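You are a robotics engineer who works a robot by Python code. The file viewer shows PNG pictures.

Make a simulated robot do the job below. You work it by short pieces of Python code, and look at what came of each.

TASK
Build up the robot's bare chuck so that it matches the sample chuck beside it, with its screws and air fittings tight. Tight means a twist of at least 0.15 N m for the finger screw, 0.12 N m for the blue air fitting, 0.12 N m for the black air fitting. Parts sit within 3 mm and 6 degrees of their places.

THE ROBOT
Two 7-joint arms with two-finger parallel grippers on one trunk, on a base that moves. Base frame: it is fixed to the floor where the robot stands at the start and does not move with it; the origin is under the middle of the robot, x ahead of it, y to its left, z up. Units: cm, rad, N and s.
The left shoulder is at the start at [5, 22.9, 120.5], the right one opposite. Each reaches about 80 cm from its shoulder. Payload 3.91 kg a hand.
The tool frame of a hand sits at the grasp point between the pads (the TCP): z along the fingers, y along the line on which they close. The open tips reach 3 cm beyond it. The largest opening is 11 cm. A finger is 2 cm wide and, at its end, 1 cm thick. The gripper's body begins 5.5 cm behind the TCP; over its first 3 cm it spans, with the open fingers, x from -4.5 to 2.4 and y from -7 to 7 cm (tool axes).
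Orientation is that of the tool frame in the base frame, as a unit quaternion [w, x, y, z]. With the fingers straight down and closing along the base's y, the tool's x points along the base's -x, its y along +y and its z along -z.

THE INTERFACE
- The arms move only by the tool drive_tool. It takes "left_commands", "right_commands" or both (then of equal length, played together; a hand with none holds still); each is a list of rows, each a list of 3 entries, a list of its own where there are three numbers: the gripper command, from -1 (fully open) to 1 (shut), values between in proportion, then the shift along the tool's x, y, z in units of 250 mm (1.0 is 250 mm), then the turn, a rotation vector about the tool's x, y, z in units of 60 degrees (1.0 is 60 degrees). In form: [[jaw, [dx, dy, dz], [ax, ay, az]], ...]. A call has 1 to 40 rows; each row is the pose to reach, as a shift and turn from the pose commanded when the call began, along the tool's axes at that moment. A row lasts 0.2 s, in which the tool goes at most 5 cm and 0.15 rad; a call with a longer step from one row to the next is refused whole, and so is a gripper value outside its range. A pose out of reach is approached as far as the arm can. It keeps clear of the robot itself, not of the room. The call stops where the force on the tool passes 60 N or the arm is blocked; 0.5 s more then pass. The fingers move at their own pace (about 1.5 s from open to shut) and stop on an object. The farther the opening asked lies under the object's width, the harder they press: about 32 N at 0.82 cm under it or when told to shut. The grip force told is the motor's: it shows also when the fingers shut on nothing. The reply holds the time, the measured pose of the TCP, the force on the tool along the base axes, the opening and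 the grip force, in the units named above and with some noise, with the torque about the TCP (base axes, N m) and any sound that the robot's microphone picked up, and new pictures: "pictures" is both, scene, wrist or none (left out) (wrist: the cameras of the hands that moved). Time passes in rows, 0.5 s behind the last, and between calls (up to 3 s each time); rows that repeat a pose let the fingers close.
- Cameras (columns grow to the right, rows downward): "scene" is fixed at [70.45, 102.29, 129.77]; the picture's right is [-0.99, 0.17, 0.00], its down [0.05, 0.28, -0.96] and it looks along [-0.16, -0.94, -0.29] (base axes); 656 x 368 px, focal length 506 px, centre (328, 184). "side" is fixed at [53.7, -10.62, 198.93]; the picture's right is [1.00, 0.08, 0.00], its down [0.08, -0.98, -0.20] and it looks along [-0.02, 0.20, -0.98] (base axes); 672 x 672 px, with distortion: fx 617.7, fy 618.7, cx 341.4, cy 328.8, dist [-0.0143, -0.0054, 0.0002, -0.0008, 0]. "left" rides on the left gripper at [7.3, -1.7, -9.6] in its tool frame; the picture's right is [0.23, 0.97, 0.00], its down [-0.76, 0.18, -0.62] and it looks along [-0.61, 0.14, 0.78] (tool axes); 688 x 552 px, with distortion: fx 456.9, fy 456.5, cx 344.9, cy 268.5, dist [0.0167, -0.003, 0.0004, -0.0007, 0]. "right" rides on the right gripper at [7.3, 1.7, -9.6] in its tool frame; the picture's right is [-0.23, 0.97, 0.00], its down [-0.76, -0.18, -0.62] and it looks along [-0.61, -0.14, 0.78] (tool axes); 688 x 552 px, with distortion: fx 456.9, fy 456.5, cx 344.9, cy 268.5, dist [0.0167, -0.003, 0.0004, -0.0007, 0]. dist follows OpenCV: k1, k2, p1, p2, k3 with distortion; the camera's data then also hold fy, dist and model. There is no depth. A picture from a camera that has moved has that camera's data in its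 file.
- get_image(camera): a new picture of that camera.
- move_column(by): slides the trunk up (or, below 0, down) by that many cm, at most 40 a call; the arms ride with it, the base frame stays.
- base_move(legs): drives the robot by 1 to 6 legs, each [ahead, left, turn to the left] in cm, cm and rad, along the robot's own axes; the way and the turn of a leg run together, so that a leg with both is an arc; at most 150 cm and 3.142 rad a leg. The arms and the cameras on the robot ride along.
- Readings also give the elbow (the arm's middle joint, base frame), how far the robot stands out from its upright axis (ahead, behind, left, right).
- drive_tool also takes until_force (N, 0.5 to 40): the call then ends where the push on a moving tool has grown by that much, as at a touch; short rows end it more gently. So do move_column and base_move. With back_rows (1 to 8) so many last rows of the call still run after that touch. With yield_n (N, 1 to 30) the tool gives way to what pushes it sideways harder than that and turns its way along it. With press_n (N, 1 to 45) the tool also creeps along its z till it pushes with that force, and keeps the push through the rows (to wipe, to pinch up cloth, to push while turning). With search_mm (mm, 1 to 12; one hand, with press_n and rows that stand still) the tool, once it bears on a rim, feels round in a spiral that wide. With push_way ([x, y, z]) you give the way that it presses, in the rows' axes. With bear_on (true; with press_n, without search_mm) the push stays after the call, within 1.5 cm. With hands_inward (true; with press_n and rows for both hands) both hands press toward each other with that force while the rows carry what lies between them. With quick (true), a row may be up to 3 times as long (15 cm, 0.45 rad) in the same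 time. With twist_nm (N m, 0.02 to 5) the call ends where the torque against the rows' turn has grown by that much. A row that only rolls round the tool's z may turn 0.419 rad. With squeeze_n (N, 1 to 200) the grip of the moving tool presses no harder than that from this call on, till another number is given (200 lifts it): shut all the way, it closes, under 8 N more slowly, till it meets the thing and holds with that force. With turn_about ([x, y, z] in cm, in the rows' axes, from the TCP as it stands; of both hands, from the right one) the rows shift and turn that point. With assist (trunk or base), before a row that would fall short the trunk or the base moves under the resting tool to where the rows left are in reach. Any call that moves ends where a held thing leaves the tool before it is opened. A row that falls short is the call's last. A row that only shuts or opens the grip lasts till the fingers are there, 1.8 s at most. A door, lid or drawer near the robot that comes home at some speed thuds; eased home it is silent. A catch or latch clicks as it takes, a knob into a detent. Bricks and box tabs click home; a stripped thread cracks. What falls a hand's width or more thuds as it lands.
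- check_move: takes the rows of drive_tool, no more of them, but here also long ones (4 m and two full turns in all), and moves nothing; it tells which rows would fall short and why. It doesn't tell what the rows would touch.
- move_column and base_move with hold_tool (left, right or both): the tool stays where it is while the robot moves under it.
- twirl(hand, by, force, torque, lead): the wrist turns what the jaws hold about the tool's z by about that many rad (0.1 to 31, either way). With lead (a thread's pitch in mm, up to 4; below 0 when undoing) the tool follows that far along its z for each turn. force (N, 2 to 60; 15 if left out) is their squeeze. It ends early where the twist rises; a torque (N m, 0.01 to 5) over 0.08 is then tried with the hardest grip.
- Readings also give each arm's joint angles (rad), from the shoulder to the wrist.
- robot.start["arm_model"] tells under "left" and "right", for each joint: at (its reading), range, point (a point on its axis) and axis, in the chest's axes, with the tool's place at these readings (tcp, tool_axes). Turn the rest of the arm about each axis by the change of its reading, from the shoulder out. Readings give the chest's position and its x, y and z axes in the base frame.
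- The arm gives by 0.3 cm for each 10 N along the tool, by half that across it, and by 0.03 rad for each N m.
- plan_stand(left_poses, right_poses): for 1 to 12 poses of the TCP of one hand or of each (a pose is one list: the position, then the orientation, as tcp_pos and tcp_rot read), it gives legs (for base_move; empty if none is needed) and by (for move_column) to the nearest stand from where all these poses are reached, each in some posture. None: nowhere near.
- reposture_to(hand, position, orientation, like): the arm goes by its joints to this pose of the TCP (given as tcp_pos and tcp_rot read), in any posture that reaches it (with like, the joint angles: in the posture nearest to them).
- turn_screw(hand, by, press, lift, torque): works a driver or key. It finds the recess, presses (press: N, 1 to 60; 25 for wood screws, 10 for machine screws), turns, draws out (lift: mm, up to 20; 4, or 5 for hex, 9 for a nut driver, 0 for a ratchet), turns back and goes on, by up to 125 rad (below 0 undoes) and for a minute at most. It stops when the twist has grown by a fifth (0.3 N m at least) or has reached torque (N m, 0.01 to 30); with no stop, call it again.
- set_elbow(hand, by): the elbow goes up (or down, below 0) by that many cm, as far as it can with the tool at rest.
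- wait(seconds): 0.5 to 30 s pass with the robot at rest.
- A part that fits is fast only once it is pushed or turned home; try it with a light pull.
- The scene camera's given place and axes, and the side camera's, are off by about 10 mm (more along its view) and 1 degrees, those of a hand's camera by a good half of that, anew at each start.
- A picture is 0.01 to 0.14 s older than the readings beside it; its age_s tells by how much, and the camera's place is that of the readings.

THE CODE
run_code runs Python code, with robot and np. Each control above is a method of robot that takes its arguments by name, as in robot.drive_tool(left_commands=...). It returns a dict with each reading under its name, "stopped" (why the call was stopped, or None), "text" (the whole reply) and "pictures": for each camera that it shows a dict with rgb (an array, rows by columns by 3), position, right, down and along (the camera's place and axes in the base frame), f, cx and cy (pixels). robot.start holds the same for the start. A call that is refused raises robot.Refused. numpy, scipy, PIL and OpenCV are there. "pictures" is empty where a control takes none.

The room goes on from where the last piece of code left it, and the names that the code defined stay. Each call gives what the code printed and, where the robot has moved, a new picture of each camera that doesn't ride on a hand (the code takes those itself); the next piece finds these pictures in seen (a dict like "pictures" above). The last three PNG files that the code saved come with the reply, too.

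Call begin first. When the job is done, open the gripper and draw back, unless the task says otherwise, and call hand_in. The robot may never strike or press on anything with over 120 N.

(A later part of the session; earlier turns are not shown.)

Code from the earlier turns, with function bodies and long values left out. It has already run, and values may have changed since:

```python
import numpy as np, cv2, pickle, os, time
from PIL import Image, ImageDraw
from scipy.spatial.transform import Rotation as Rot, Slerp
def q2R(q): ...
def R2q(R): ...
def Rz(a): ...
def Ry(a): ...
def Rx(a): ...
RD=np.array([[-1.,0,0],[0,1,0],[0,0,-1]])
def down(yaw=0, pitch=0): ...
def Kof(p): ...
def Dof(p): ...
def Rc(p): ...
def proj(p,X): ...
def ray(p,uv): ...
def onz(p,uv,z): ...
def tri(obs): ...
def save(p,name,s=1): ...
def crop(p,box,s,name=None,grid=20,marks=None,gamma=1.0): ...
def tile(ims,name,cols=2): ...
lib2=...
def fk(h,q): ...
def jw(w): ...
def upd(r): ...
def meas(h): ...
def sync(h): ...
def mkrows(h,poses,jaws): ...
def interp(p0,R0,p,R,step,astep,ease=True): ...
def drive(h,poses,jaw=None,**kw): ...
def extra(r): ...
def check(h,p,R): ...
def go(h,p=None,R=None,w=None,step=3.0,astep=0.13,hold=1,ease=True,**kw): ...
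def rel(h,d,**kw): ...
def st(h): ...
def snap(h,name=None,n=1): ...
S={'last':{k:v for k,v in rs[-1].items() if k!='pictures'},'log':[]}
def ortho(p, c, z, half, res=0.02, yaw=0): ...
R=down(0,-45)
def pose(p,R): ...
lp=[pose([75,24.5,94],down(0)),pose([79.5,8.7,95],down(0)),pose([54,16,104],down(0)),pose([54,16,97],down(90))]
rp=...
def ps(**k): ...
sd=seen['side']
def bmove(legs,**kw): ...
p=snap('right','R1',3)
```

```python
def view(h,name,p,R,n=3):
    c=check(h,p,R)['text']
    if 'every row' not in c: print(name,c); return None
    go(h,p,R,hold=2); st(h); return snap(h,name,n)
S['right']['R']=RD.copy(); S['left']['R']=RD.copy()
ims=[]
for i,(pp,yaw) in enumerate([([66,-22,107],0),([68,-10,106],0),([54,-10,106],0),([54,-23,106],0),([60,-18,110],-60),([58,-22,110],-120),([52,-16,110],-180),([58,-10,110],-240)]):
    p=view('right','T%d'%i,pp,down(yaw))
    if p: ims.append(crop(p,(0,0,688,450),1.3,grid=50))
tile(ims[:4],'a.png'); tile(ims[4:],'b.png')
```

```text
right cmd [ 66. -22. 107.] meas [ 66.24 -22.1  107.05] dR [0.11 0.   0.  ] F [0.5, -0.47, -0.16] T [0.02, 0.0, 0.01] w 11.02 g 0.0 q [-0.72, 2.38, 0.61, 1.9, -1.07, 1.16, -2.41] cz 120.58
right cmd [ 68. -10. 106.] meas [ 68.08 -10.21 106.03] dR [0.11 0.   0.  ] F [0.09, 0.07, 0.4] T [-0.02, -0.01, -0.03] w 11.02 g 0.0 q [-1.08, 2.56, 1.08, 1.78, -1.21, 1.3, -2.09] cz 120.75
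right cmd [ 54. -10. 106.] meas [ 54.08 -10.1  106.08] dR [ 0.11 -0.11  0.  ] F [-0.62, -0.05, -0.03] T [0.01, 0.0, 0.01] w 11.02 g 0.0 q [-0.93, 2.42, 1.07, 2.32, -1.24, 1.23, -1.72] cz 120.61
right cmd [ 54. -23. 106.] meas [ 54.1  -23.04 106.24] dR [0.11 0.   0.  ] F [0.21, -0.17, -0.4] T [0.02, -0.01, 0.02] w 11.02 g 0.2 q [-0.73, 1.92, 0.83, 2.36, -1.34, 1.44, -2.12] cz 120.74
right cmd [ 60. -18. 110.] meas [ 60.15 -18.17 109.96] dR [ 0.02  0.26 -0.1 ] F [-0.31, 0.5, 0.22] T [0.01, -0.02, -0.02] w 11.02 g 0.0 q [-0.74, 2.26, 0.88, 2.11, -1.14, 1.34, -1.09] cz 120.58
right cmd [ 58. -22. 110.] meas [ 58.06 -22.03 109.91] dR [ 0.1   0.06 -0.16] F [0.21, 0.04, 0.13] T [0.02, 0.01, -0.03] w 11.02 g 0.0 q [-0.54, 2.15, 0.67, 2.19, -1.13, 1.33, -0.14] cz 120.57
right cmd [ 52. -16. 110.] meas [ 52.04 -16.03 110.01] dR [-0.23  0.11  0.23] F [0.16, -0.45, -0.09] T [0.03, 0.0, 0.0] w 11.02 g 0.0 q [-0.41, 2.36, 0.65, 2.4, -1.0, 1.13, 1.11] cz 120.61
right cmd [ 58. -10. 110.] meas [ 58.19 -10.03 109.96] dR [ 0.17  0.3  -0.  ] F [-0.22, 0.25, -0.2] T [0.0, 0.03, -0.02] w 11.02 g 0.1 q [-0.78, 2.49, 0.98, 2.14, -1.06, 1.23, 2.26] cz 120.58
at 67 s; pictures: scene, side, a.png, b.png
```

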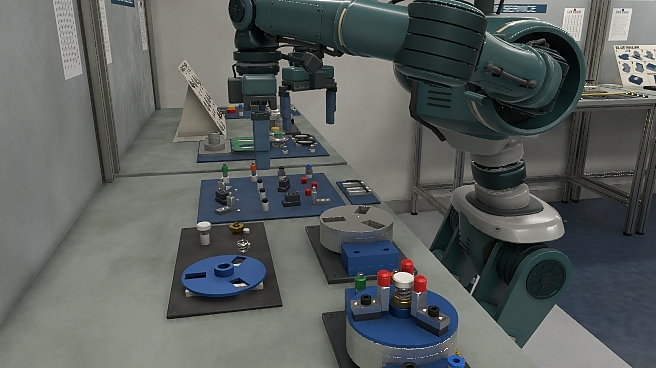

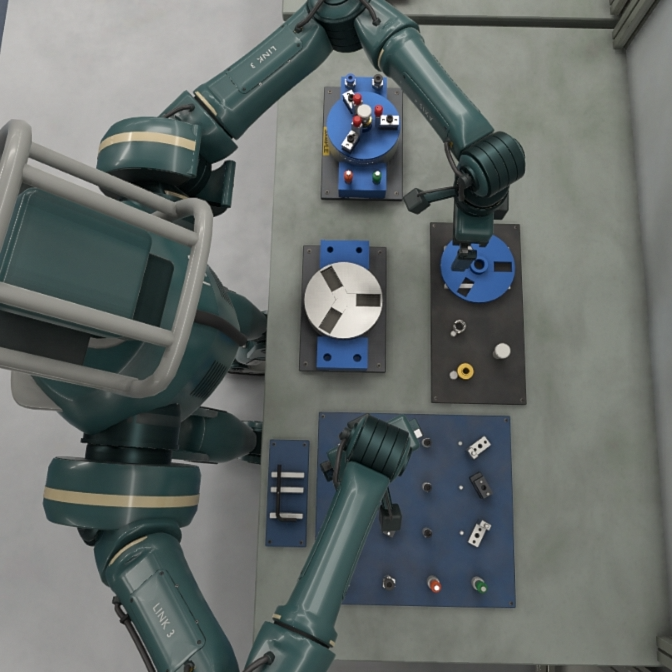

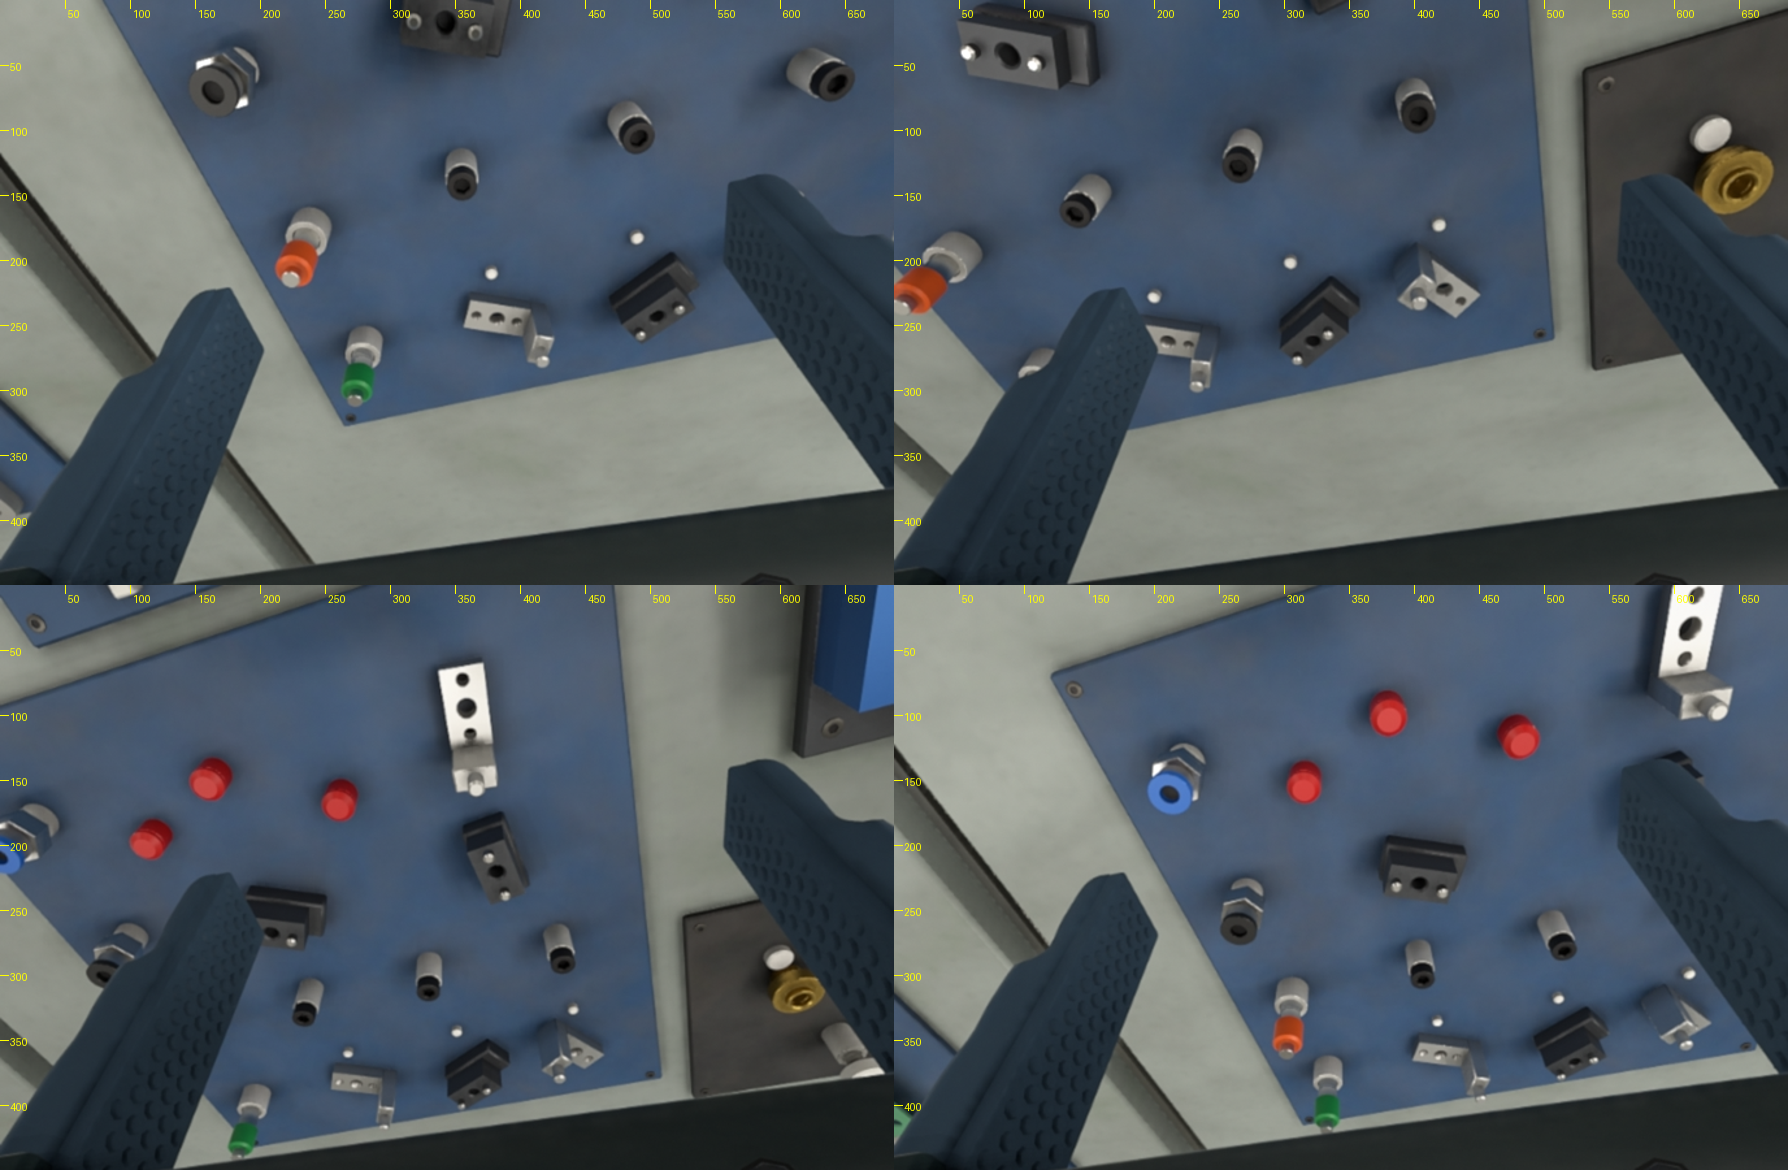

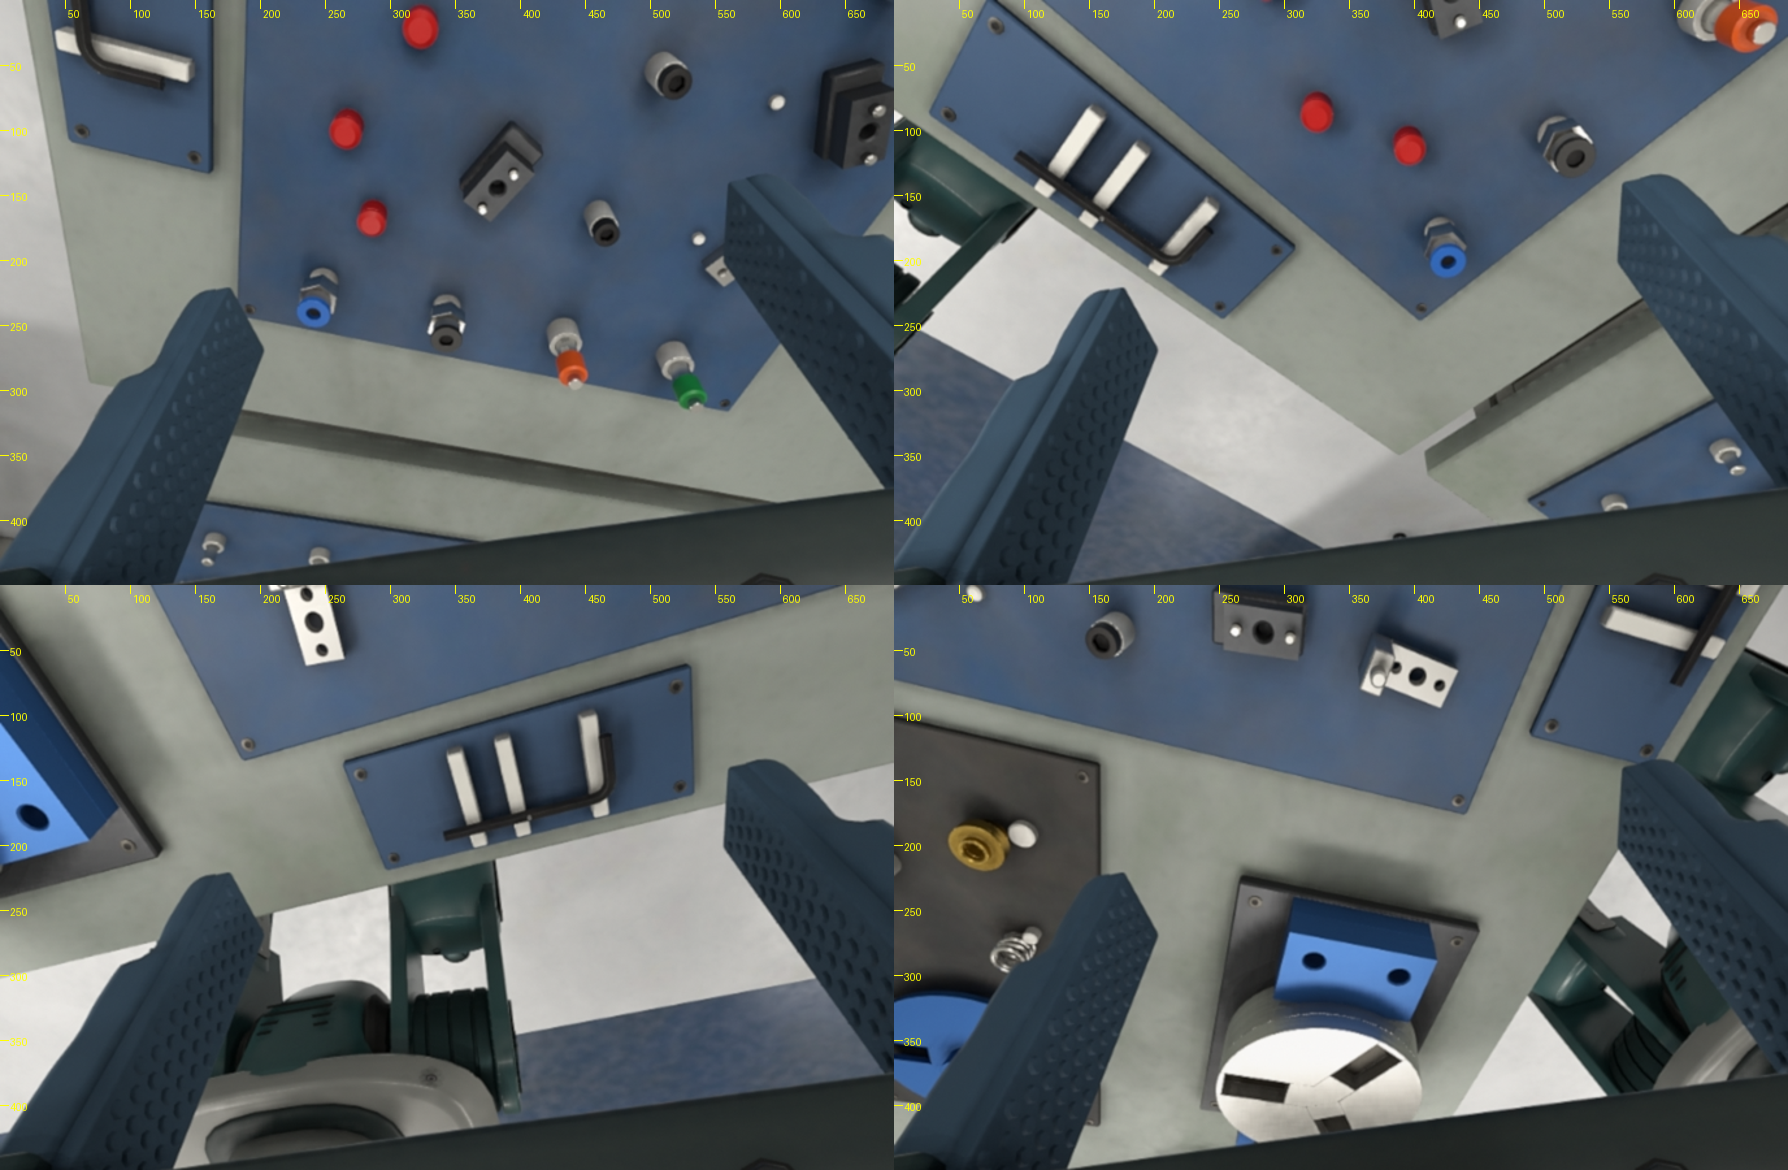

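```python
go('right',[56,-22,112],down(-120),hold=0); go('right',[56,-25,112],down(-30))
ims=[]
for i,(pp,yaw) in enumerate([([72,23,104],0),([72,9,105],0),([73,12,106],70),([72,22,106],150),([56,18,110],180),([54,18,110],270),([54,14,110],90),([53,16,108],0)]):
    p=view('left','U%d'%i,pp,down(yaw)) if abs(yaw-[0,0,0,70,150,180,270,90][i])<170 else (go('left',pp,down(180),hold=0),view('left','U%d'%i,pp,down(yaw)))[1]
    if p: ims.append(crop(p,(0,0,688,450),1.3,grid=50))
tile(ims[:4],'a.png'); tile(ims[4:],'b.png')
```

```text
left cmd [ 72.  23. 104.] meas [ 71.92  23.14 104.11] dR [ 0.   -0.11  0.11] F [0.08, -0.39, 0.04] T [0.0, -0.02, -0.01] w 10.99 g 0.0 q [1.7, 0.72, -1.68, 1.65, -1.47, 1.54, -2.22] cz 120.65
left cmd [ 72.   9. 105.] meas [ 72.04   9.11 104.95] dR [ 0.   -0.11  0.11] F [0.37, -0.17, 0.25] T [-0.01, 0.0, -0.05] w 10.99 g 0.1 q [1.71, 0.34, -1.66, 1.48, -1.44, 1.54, -2.01] cz 120.65
left cmd [ 73.  12. 106.] meas [ 73.13  12.18 106.01] dR [ 0.07 -0.09  0.21] F [-0.35, 0.16, -0.32] T [-0.01, 0.01, 0.04] w 10.99 g 0.1 q [1.77, 0.41, -1.72, 1.48, -1.38, 1.52, -0.86] cz 120.54
left cmd [ 72.  22. 106.] meas [ 71.95  22.23 105.9 ] dR [-0.08  0.14  0.09] F [0.15, 0.16, -0.17] T [0.02, -0.04, 0.02] w 10.99 g 0.1 q [1.83, 0.68, -1.8, 1.64, -1.38, 1.5, 0.4] cz 120.82
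left cmd [ 56.  18. 110.] meas [ 56.06  18.23 110.  ] dR [-0.   -0.23  0.23] F [-0.35, 0.25, 0.53] T [-0.01, 0.01, -0.01] w 10.99 g 0.0 q [2.04, 0.78, -1.77, 2.23, -1.23, 1.48, 1.4] cz 120.82
left cmd [ 54.  18. 110.] meas [ 53.83  18.14 110.02] dR [-0.08 -0.08  0.08] F [-0.2, 0.04, 0.15] T [0.01, 0.03, -0.01] w 10.99 g 0.2 q [2.21, 0.76, -1.92, 2.29, -1.16, 1.37, 2.98] cz 120.68
left cmd [ 54.  14. 110.] meas [ 54.01  14.09 109.92] dR [ 0.   -0.16  0.16] F [0.12, -0.19, -0.31] T [0.04, 0.02, 0.01] w 10.99 g 0.2 q [1.88, 0.65, -1.56, 2.24, -1.26, 1.57, 0.02] cz 120.53
left cmd [ 53.  16. 108.] meas [ 53.12  16.17 107.93] dR [ 0.   -0.11  0.11] F [0.1, 0.36, 0.28] T [0.03, 0.02, -0.01] w 10.99 g 0.0 q [1.72, 0.73, -1.47, 2.32, -1.36, 1.64, -1.54] cz 120.6
at 102 s; pictures: scene, side, a.png, b.png
```

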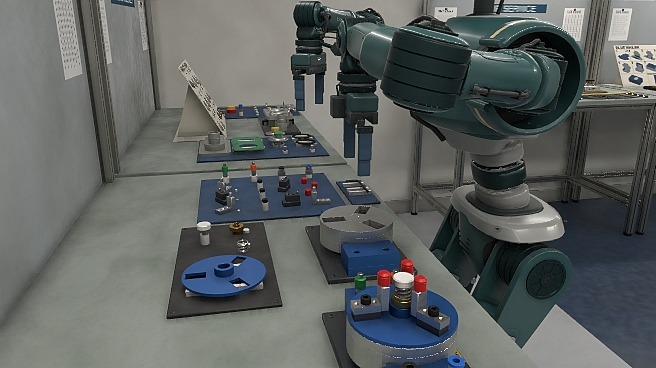

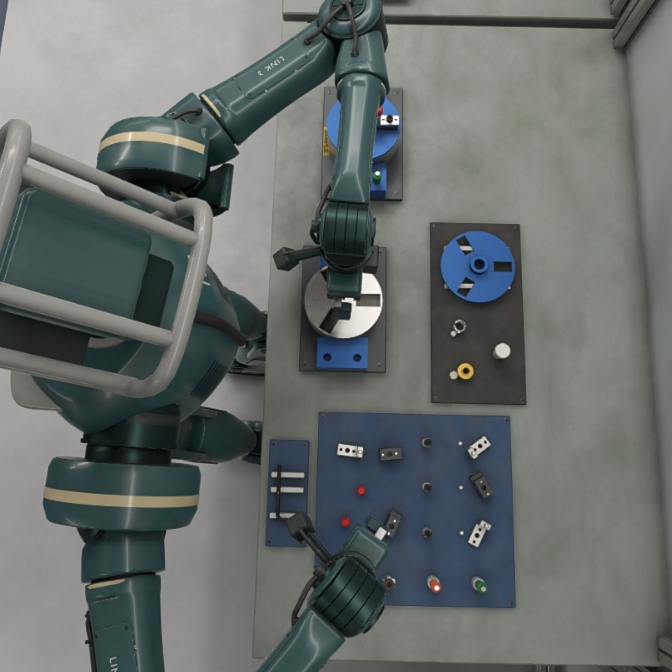

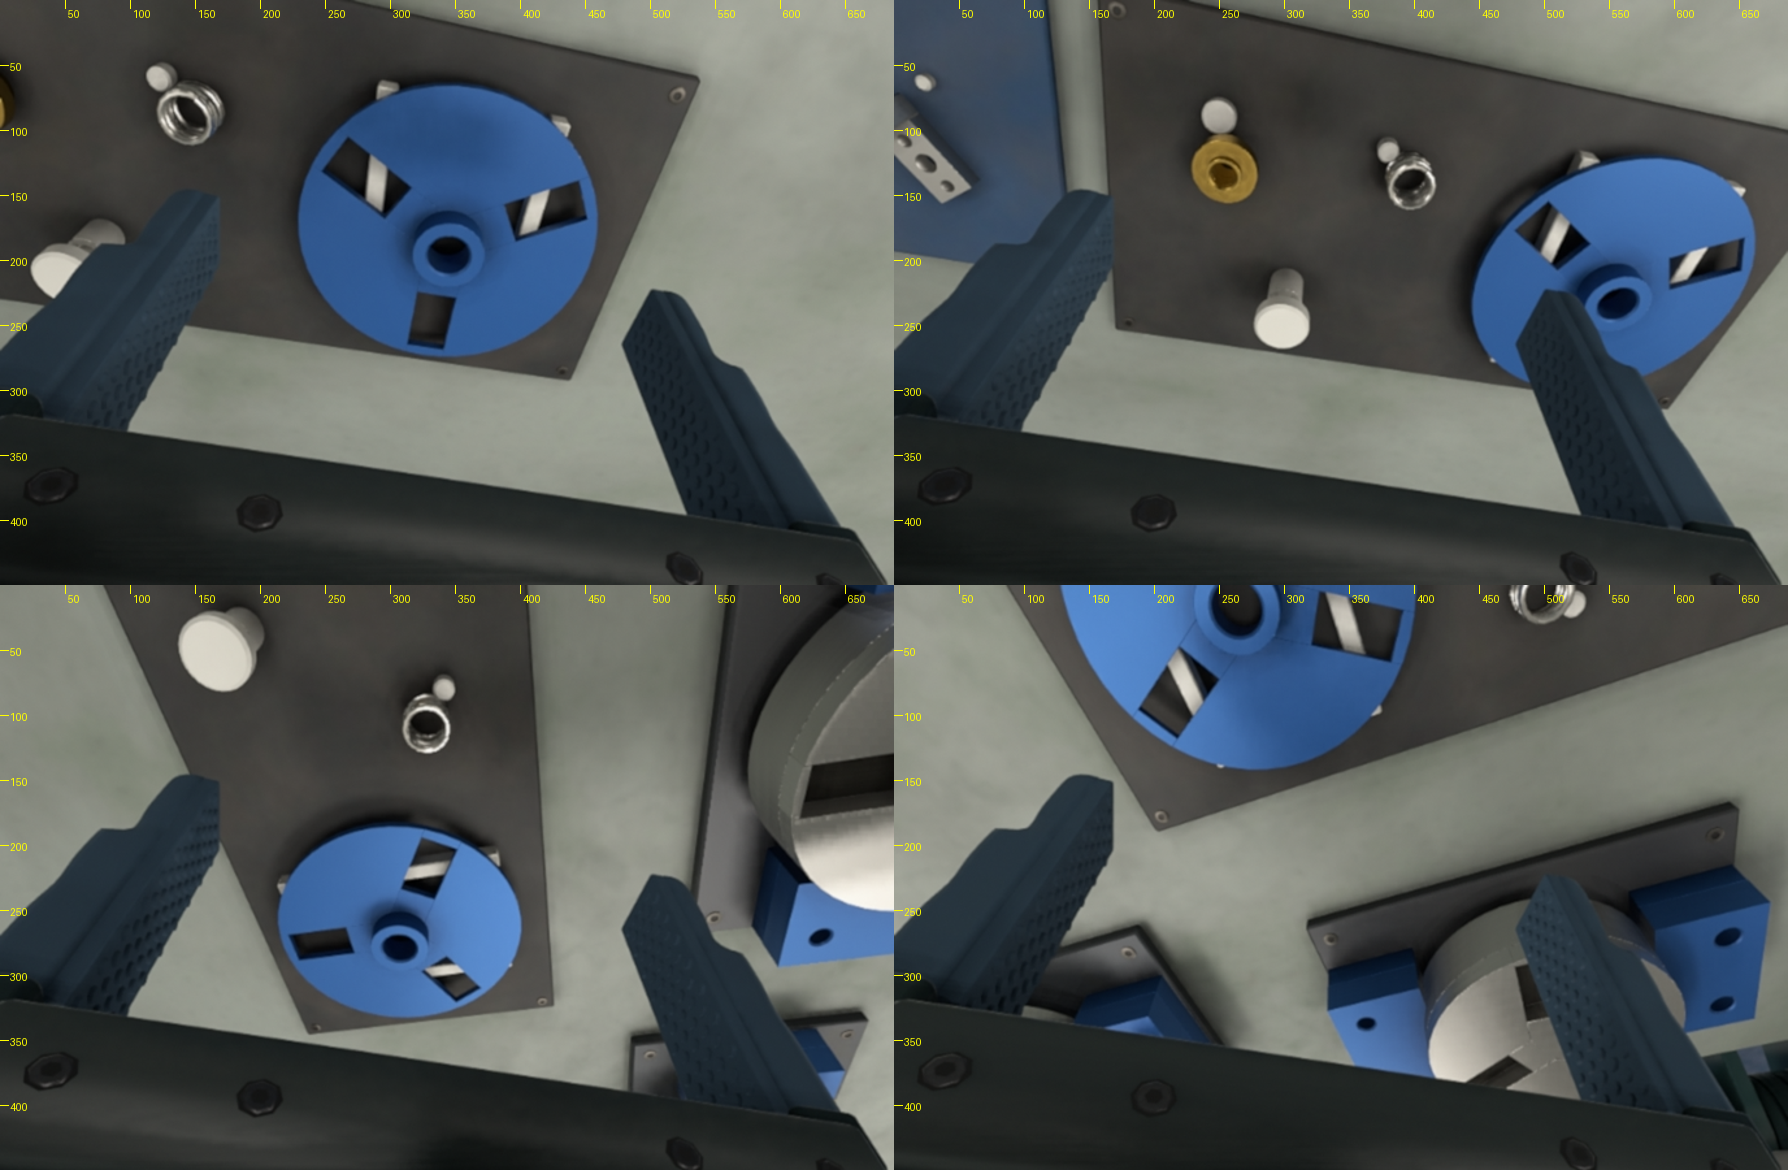

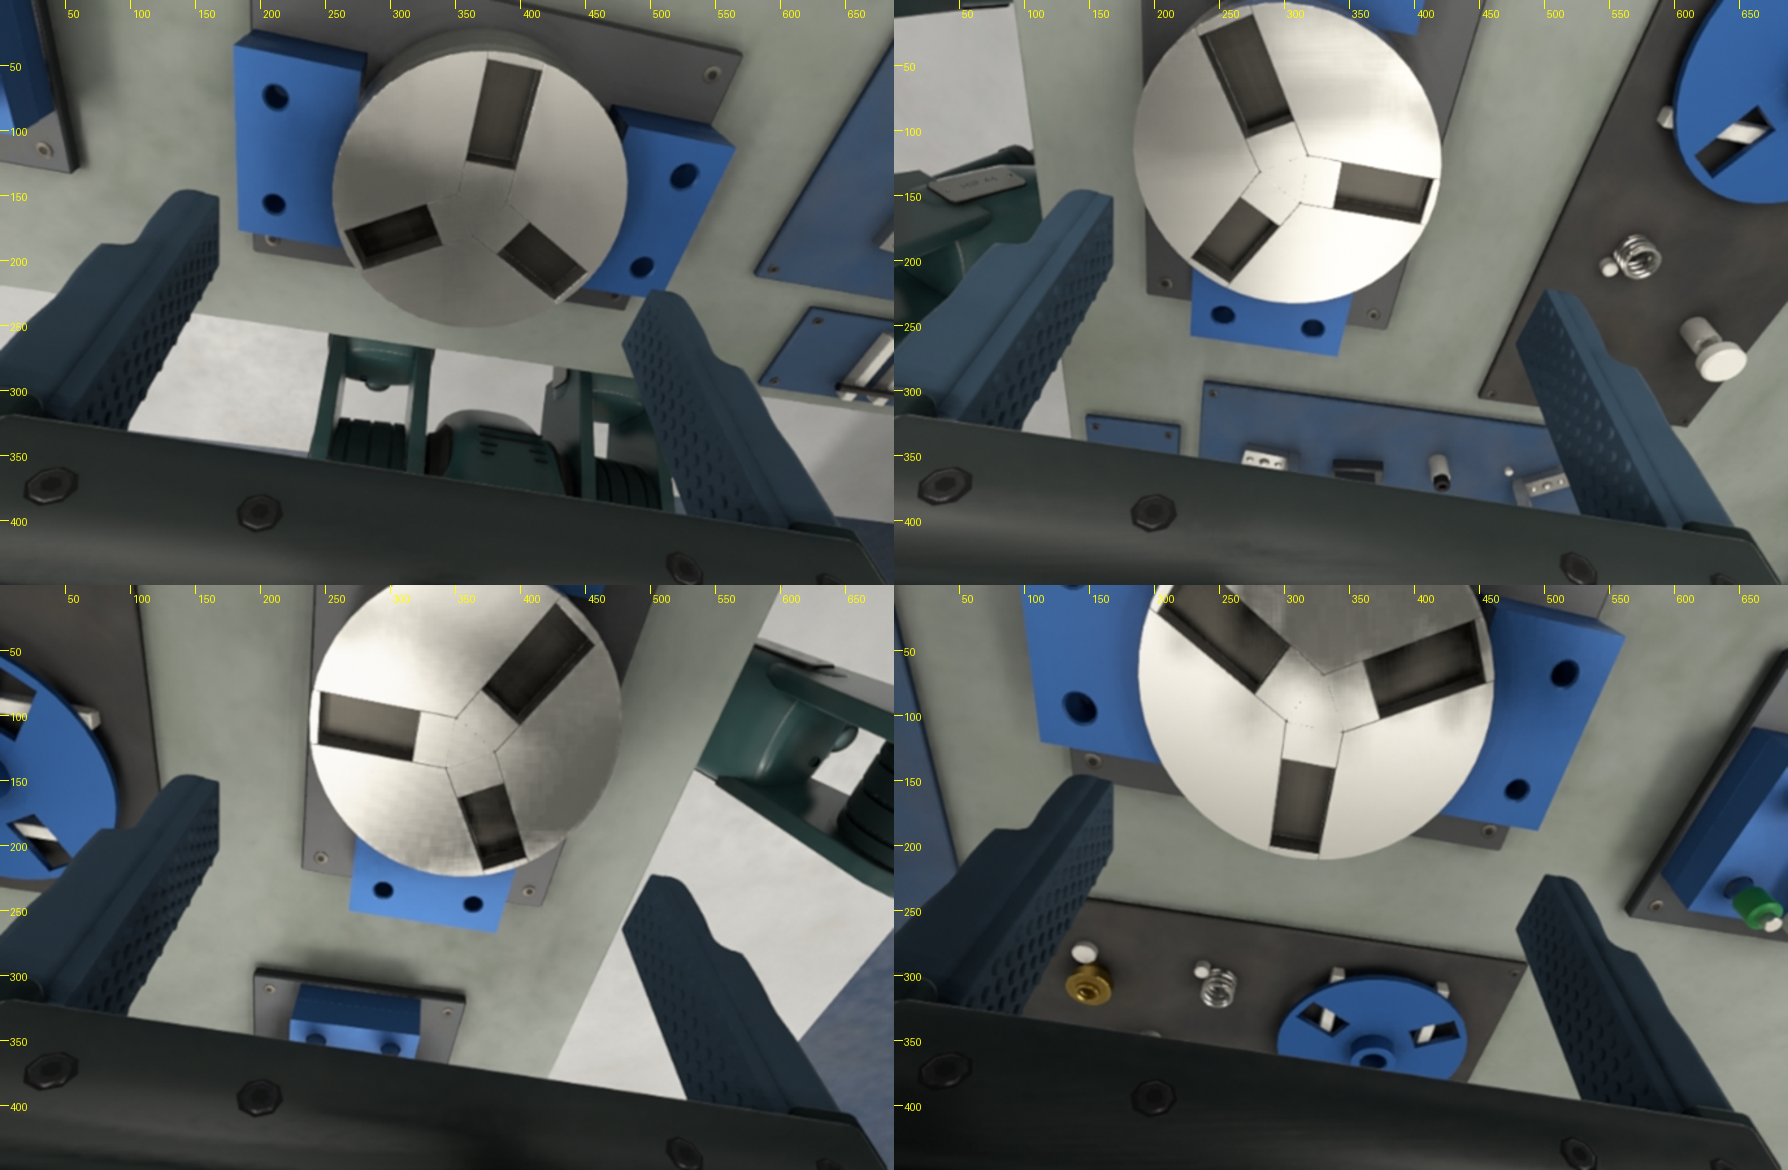

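```python
go('left',[55,22,116],down(20),hold=0); go('left',[58,55,118],down(40)); st('left')
ims=[]
for i,(pp,yaw) in enumerate([([52,14,110],0),([54,14,110],60),([56,18,110],-60),([57,17,110],-130),([56,17,111],-190)]):
    if i==2: go('right',pp,down(0),hold=0)
    p=view('right','V%d'%i,pp,down(yaw))
    if p: ims.append(crop(p,(0,0,688,450),1.3,grid=50))
tile(ims[:4],'a.png')
```

```text
left cmd [ 58.  55. 118.] meas [ 57.81  55.19 118.15] dR [ 0.15 -0.07  0.13] F [0.1, 0.36, 0.28] T [0.03, 0.05, -0.04] w 10.99 g 0.0 q [2.63, 1.49, -2.18, 1.66, -1.46, 2.01, -2.27] cz 121.1
V0 right hand would fall short: row 8, 9, 10, 11, 12, 13, 14 (row 8: joint 1, 2 at its end (1 is at the shoulder); short by 1.5 cm and 0.017 rad; another posture of the arm reaches the last pose; with assist the robot looks for a place from which the rows are in reach)
V1 right hand would fall short: row 8, 9, 10, 11, 12, 13, 14 (row 8: joint 1, 2 at its end (1 is at the shoulder); short by 1.5 cm and 0.07 rad; another posture of the arm reaches the last pose; with assist the robot looks for a place from which the rows are in reach)
  OFF by 22.37 0.273 | right hand out of reach, approached as far as the arm can: row 9 (row 9: joint 1, 2 at its end (1 is at the shoulder); short by 0.7 cm and 0.0 rad) / right joints allow a turn about the tool's z of: [4.363, -1.571]
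  OFF by 22.37 0.27 | right joints allow a turn about the tool's z of: [3.316, 0.0]
right cmd [ 56.  18. 110.] meas [ 56.12  -4.34 111.18] dR [  0.     0.   -15.46] F [0.25, 0.38, 0.17] T [-0.03, -0.02, 0.0] w 11.02 g 0.1 q [-1.15, 2.56, 1.46, 2.13, -1.2, 1.5, -0.31] cz 120.62
  OFF by 22.66 0.27 | right joints allow a turn about the tool's z of: [2.094, -3.84]
right cmd [ 57.  17. 110.] meas [ 56.88  -5.64 111.04] dR [  0.1    0.05 -15.45] F [0.3, -0.18, 0.17] T [-0.06, 0.01, 0.04] w 11.02 g 0.1 q [-0.94, 2.56, 1.24, 2.12, -1.1, 1.34, 0.8] cz 120.64
  OFF by 22.32 0.269 | right joints allow a turn about the tool's z of: [1.047, -4.887]
right cmd [ 56.  17. 111.] meas [ 55.98  -5.3  111.91] dR [  0.1   -0.12 -15.41] F [-0.18, 0.22, 0.21] T [0.01, -0.01, -0.02] w 11.02 g 0.1 q [-0.92, 2.56, 1.26, 2.14, -1.08, 1.35, 1.87] cz 120.62
at 119 s; pictures: scene, side, a.png
```

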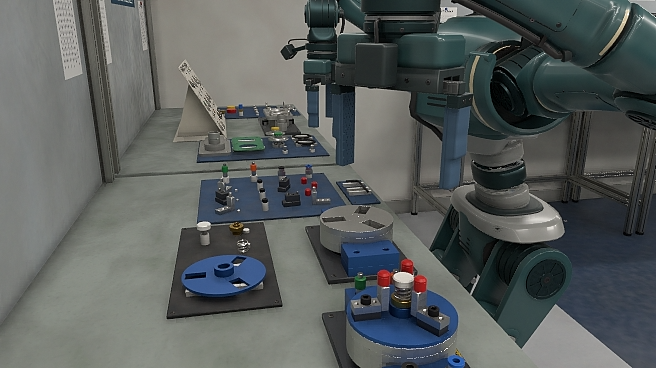

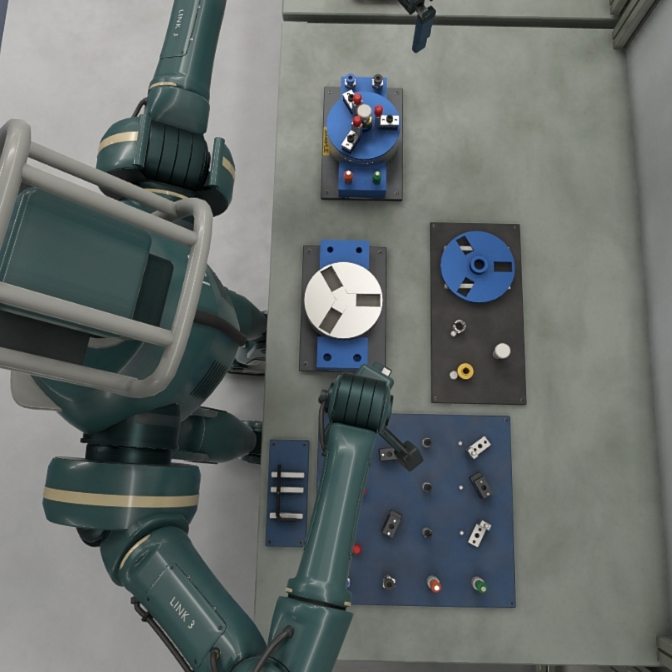

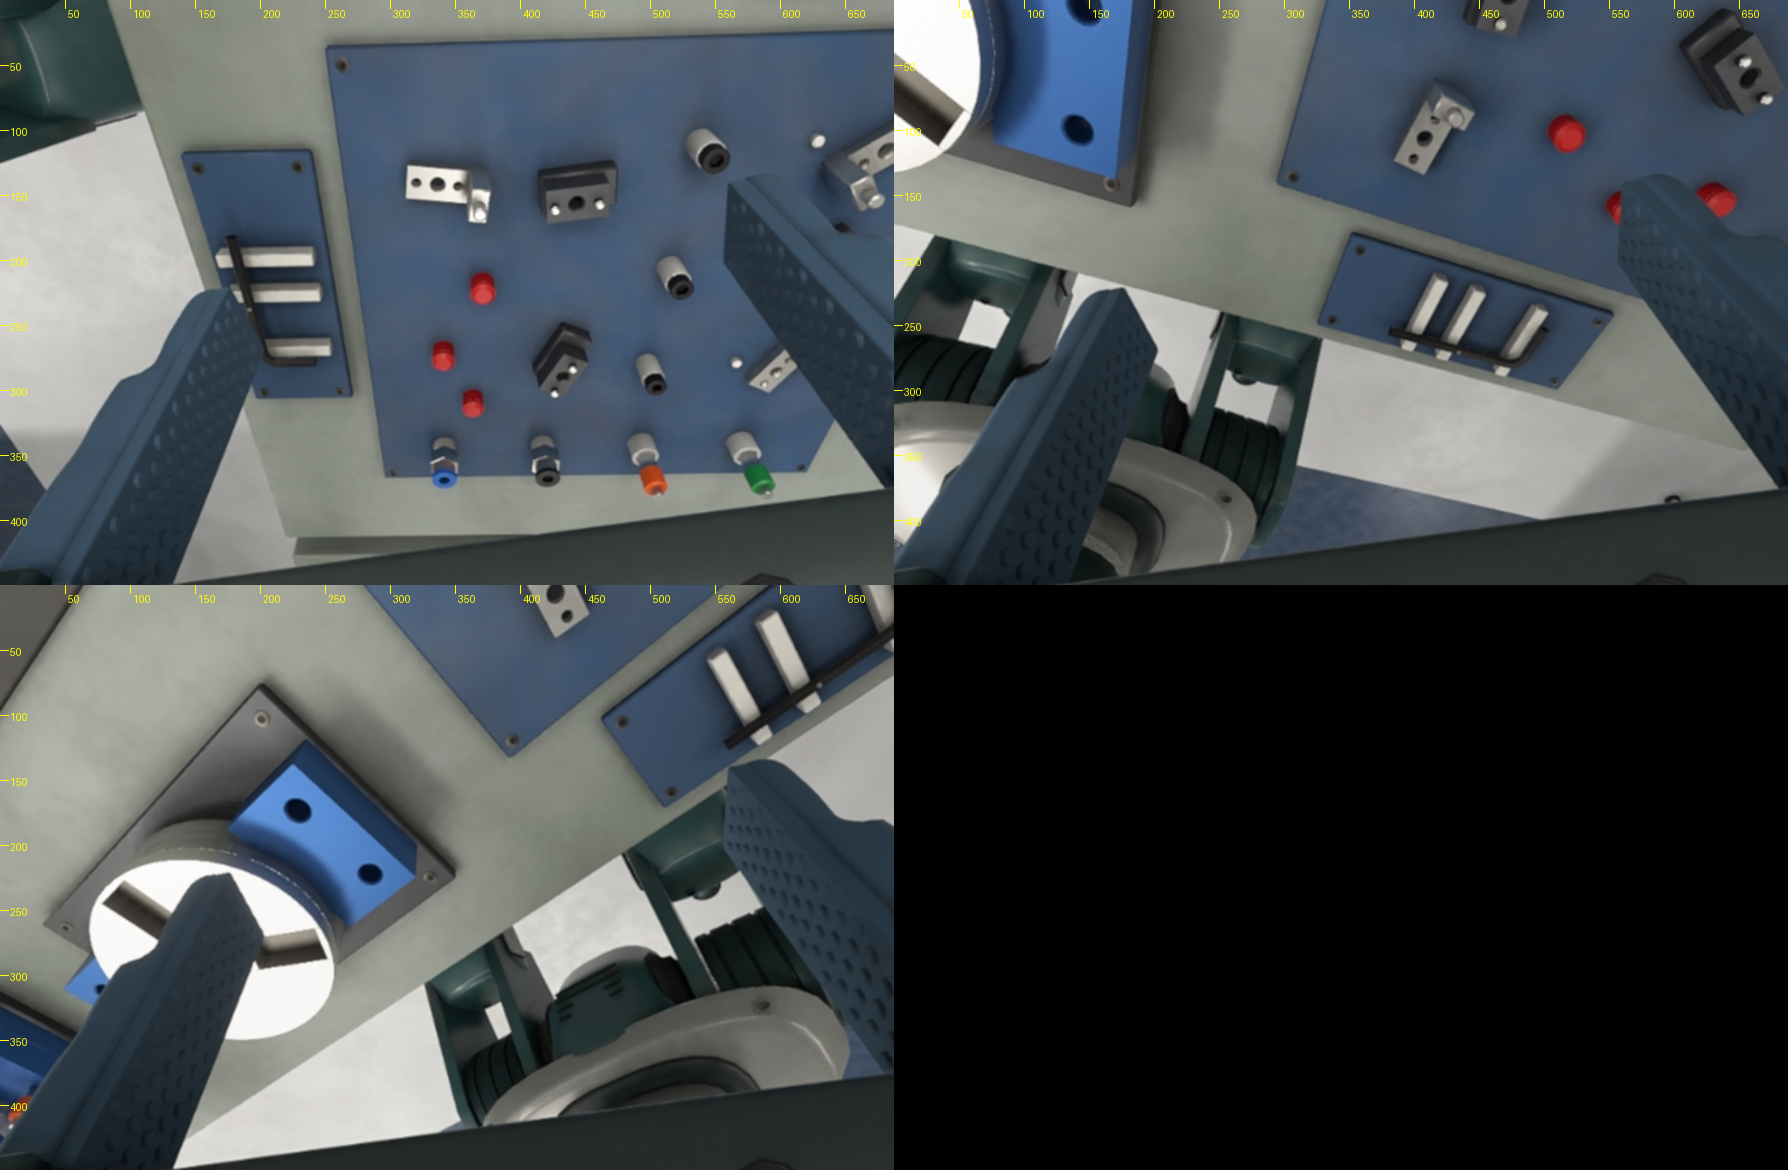

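```python
lib2=lib2.replace("""            print('  OFF by',round(off,2),round(ang,3),'|',extra(r)); 
            break""","""            sync(h); raise RuntimeError('OFF by %.2f %.3f | %s'%(off,ang,extra(r)))""")
lib2+= r'''
from scipy.optimize import least_squares
def chestT():
    return np.array(S['last']['chest position'],float), np.array(S['last']['chest axes'],float).T
def ik(h,p,R,q0,wq=0.02):
    c,Rb=chestT(); pl=Rb.T@(np.array(p,float)-c); Rl=Rb.T@R
    rg=np.array(robot.start['arm_model'][h]['range']); q0=np.clip(q0,rg[:,0]+0.03,rg[:,1]-0.03)
    def f(q):
        a,B=fk(h,q); return np.r_[a-pl,20*Rot.from_matrix(B.T@Rl).as_rotvec(),wq*(q-q0)]
    s=least_squares(f,q0,bounds=(rg[:,0]+0.02,rg[:,1]-0.02)); return s.x,np.linalg.norm(s.fun[:6])
def ortho(p,c,z,half,res=0.02,yaw=0):
    hx,hy=(half,half) if np.isscalar(half) else half
    a=np.arange(-hx,hx+1e-9,res); b=np.arange(-hy,hy+1e-9,res)
    A,B=np.meshgrid(a,b)
    cs,sn=np.cos(np.radians(yaw)),np.sin(np.radians(yaw))
    X=np.c_[(c[0]+A*cs+B*sn).ravel(),(c[1]+A*sn-B*cs).ravel(),np.full(A.size,z)]
    uv=proj(p,X).astype(np.float32)
    return cv2.remap(p['rgb'],uv[:,0].reshape(A.shape),uv[:,1].reshape(A.shape),cv2.INTER_CUBIC)
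'''
open('lib2.py','w').write(lib2); exec(lib2)
sync('right'); st('right')
ql=np.array([1.95,0.489,-1.607,1.552,-1.237,1.717,-2.059])
print(fk('left',ql))
import itertools
for sg in itertools.product([1,-1],repeat=4):
    q=ql.copy(); q[[2,4,5,6]]*=sg
    a,B=fk('right',q)
    if np.linalg.norm(a-[46.9,-10.5,-3.6])<1: print(sg,a,B.round(2).tolist())
```

```text
right cmd [ 55.98  -5.3  111.91] meas [ 55.98  -5.3  111.91] dR [0. 0. 0.] F [-0.18, 0.22, 0.21] T [0.01, -0.01, -0.02] w 11.02 g 0.1 q [-0.92, 2.56, 1.26, 2.14, -1.08, 1.35, 1.87] cz 120.62
(array([46.896, 10.462, -3.555]), array([[-1.   , -0.001,  0.   ],
       [-0.001,  1.   , -0.001],
       [-0.   , -0.001, -1.   ]]))
(1, 1, 1, 1) [ 46.895 -10.46   -3.552] [[-1.0, 0.0, 0.0], [0.0, 1.0, 0.0], [-0.0, 0.0, -1.0]]
(1, 1, 1, -1) [ 46.895 -10.46   -3.552] [[0.56, -0.83, 0.0], [-0.83, -0.56, 0.0], [-0.0, -0.0, -1.0]]
at 119 s; pictures: none, as the robot has not moved
```

```python
S['right']['R']=down(-205.4)
go('right',[55,-25,118],down(-100),hold=0); go('right',[52,-38,120],down(-40)); st('right')
q,e=ik('right',[52,-38,120],down(-40),np.array([2.2,1.2,-1.8,2.0,-1.2,1.7,-1.5])); print(q,e)
r=upd(robot.reposture_to(hand='right',position=[52,-38,120],orientation=R2q(down(-40)),like=q.tolist())); print(extra(r)); st('right')
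```

```text
right cmd [ 52. -38. 120.] meas [ 51.88 -38.08 120.19] dR [ 0.25  0.03 -0.13] F [-0.18, 0.22, 0.21] T [0.02, 0.01, -0.02] w 11.02 g 0.1 q [0.47, 1.72, 0.09, 2.02, -1.17, 2.0, -1.94] cz 120.61
[ 2.947  1.448 -2.409  1.993 -1.21   1.987 -1.884] 2.811000377719073

right cmd [ 52. -38. 120.] meas [ 52.1  -37.89 119.94] dR [-0.03  0.25  0.12] F [-0.18, 0.22, 0.21] T [-0.01, 0.06, -0.01] w 11.02 g 0.1 q [0.41, 2.14, -0.14, 2.02, -0.96, 1.62, -2.15] cz 120.57
at 127 s; pictures: scene, side
```

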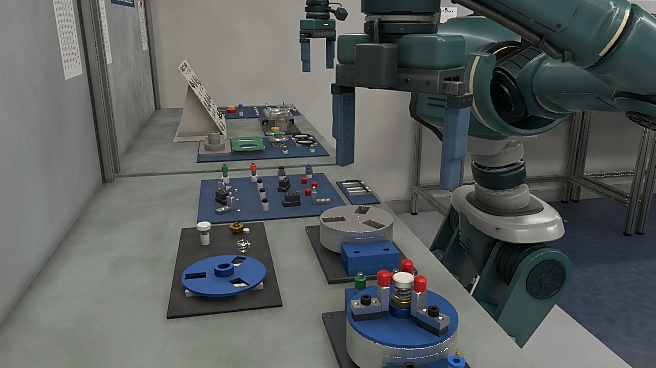

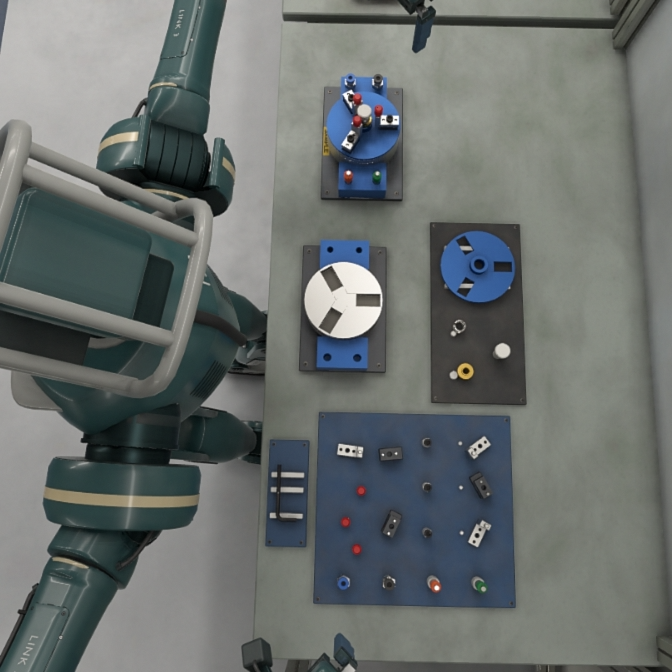

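```python
for pp in ([56,-34,112],[58,-28,112],[58,-20,112],[54,16,105],[54,24,100],[76,-29,97],[76,-6,94],[50,-8,94]):
    q,e=ik('right',pp,down(-40),np.array([1.9,0.8,-1.6,2.0,-1.3,1.6,-1.2])); print(pp,q,round(e,3))
```

```text
[56, -34, 112] [ 1.934  1.497 -1.579  2.109 -1.36   1.859 -1.8  ] 0.0
[58, -28, 112] [ 1.929  1.317 -1.599  2.127 -1.322  1.792 -1.607] 0.0
[58, -20, 112] [ 1.929  1.096 -1.599  2.176 -1.269  1.715 -1.344] 0.0
[54, 16, 105] [ 1.798 -0.104 -1.65   1.681 -1.356  1.446 -0.681] 0.0
[54, 24, 100] [ 1.682 -0.374 -1.716  1.346 -1.427  1.414 -0.743] 0.0
[76, -29, 97] [ 1.615  0.881 -1.787  1.392 -1.51   1.397 -1.94 ] 0.0
[76, -6, 94] [ 1.55   0.384 -1.786  1.336 -1.538  1.349 -1.493] 0.0
[50, -8, 94] [ 1.514  0.703 -1.84   2.403 -1.829  1.4   -0.715] 0.0
at 127 s; pictures: none, as the robot has not moved
```

```python
go('right',[57,-32,113],down(-40)); st('right')
q,e=ik('right',[57,-32,113],down(-40),np.array([1.9,1.3,-1.6,2.0,-1.3,1.6,-1.6])); print(q,e)
r=upd(robot.reposture_to(hand='right',position=[57,-32,113],orientation=R2q(down(-40)),like=q.tolist())); print(extra(r)); st('right')
```

```text
right cmd [ 57. -32. 113.] meas [ 56.94 -31.88 112.95] dR [-0.14  0.29  0.12] F [-0.18, 0.22, 0.21] T [0.01, 0.01, 0.02] w 11.02 g 0.1 q [-0.03, 2.17, 0.1, 2.1, -1.02, 1.34, -1.95] cz 120.53
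[ 1.956  1.421 -1.581  2.095 -1.329  1.859 -1.734] 5.605994078800504e-06

right cmd [ 57. -32. 113.] meas [ 57.07 -32.08 113.11] dR [ 0.22 -0.08 -0.13] F [-0.18, 0.22, 0.21] T [0.02, -0.06, 0.01] w 11.02 g 0.0 q [1.58, 1.42, -1.21, 2.1, -1.37, 1.88, -1.72] cz 121.49
at 133 s; pictures: scene, side
```

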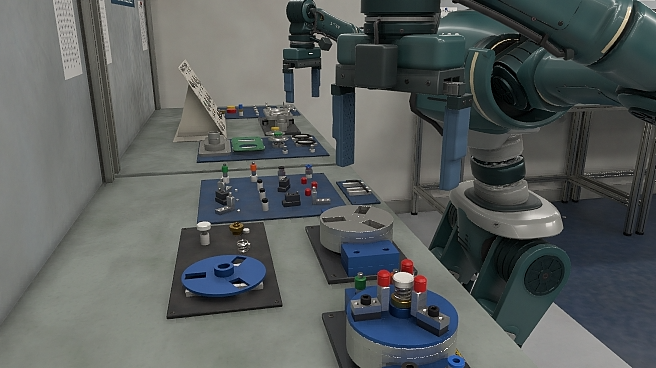

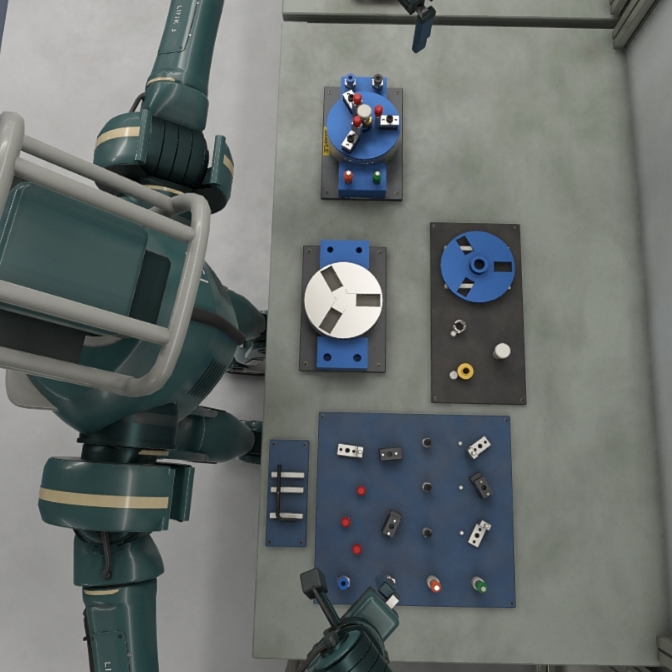

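```python
r=bmove([[0,10,0]]); st('right'); st('left')
S['right']['R']=down(-40); S['left']['R']=down(40)
ims=[]
for i,(pp,yaw) in enumerate([([51,14,109],0),([53,13,109],60),([54,18,109],-60),([56,17,109],-130),([56,16,109],-190)]):
    p=view('right','W%d'%i,pp,down(yaw))
    if p: ims.append(crop(p,(0,0,688,450),1.3,grid=50))
tile(ims[:4],'a.png')
```

```text
None  [22.6, 13.89, 0.005] [40.4, 29.5, 58.9, 59.6]
right cmd [ 57.1  -22.05 113.03] meas [ 57.1  -22.05 113.03] dR [0. 0. 0.] F [-0.18, 0.22, 0.21] T [-0.02, 0.02, 0.01] w 11.02 g 0.1 q [1.59, 1.42, -1.21, 2.1, -1.36, 1.9, -1.72] cz 121.2
left cmd [ 57.86  65.23 118.12] meas [ 57.86  65.23 118.12] dR [0. 0. 0.] F [0.17, -0.11, -0.04] T [0.0, 0.0, 0.01] w 10.99 g 0.0 q [2.63, 1.5, -2.17, 1.66, -1.46, 2.01, -2.27] cz 121.2
right cmd [ 51.  14. 109.] meas [ 51.07  13.9  109.09] dR [ 0.34 -0.11 -0.11] F [-0.56, -0.16, 0.14] T [0.02, -0.02, 0.02] w 11.02 g 0.1 q [1.64, 0.26, -1.36, 2.12, -1.4, 1.73, -1.25] cz 120.34
right cmd [ 53.  13. 109.] meas [ 53.04  13.11 109.05] dR [ 0.31 -0.08 -0.16] F [-0.26, 0.13, 0.19] T [0.02, 0.03, 0.02] w 11.02 g 0.1 q [1.61, 0.3, -1.35, 2.09, -1.43, 1.75, -2.38] cz 120.85
right cmd [ 54.  18. 109.] meas [ 54.13  18.09 109.18] dR [ 0.1  -0.06 -0.1 ] F [-0.03, 0.4, -0.44] T [0.02, -0.01, -0.02] w 11.02 g 0.1 q [1.73, 0.16, -1.48, 1.92, -1.38, 1.62, -0.31] cz 120.83
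right cmd [ 56.  17. 109.] meas [ 55.94  16.89 109.09] dR [ 0.26 -0.01  0.05] F [-0.15, -0.28, 0.04] T [-0.01, -0.02, -0.01] w 11.02 g 0.0 q [1.79, 0.2, -1.54, 1.9, -1.34, 1.56, 0.83] cz 120.83
right cmd [ 56.  16. 109.] meas [ 56.07  16.06 109.06] dR [ 0.23 -0.02 -0.21] F [-0.03, 0.1, 0.21] T [0.0, -0.01, 0.0] w 11.02 g 0.0 q [1.88, 0.23, -1.62, 1.92, -1.28, 1.48, 1.85] cz 120.86
at 152 s; pictures: scene, side, a.png
```

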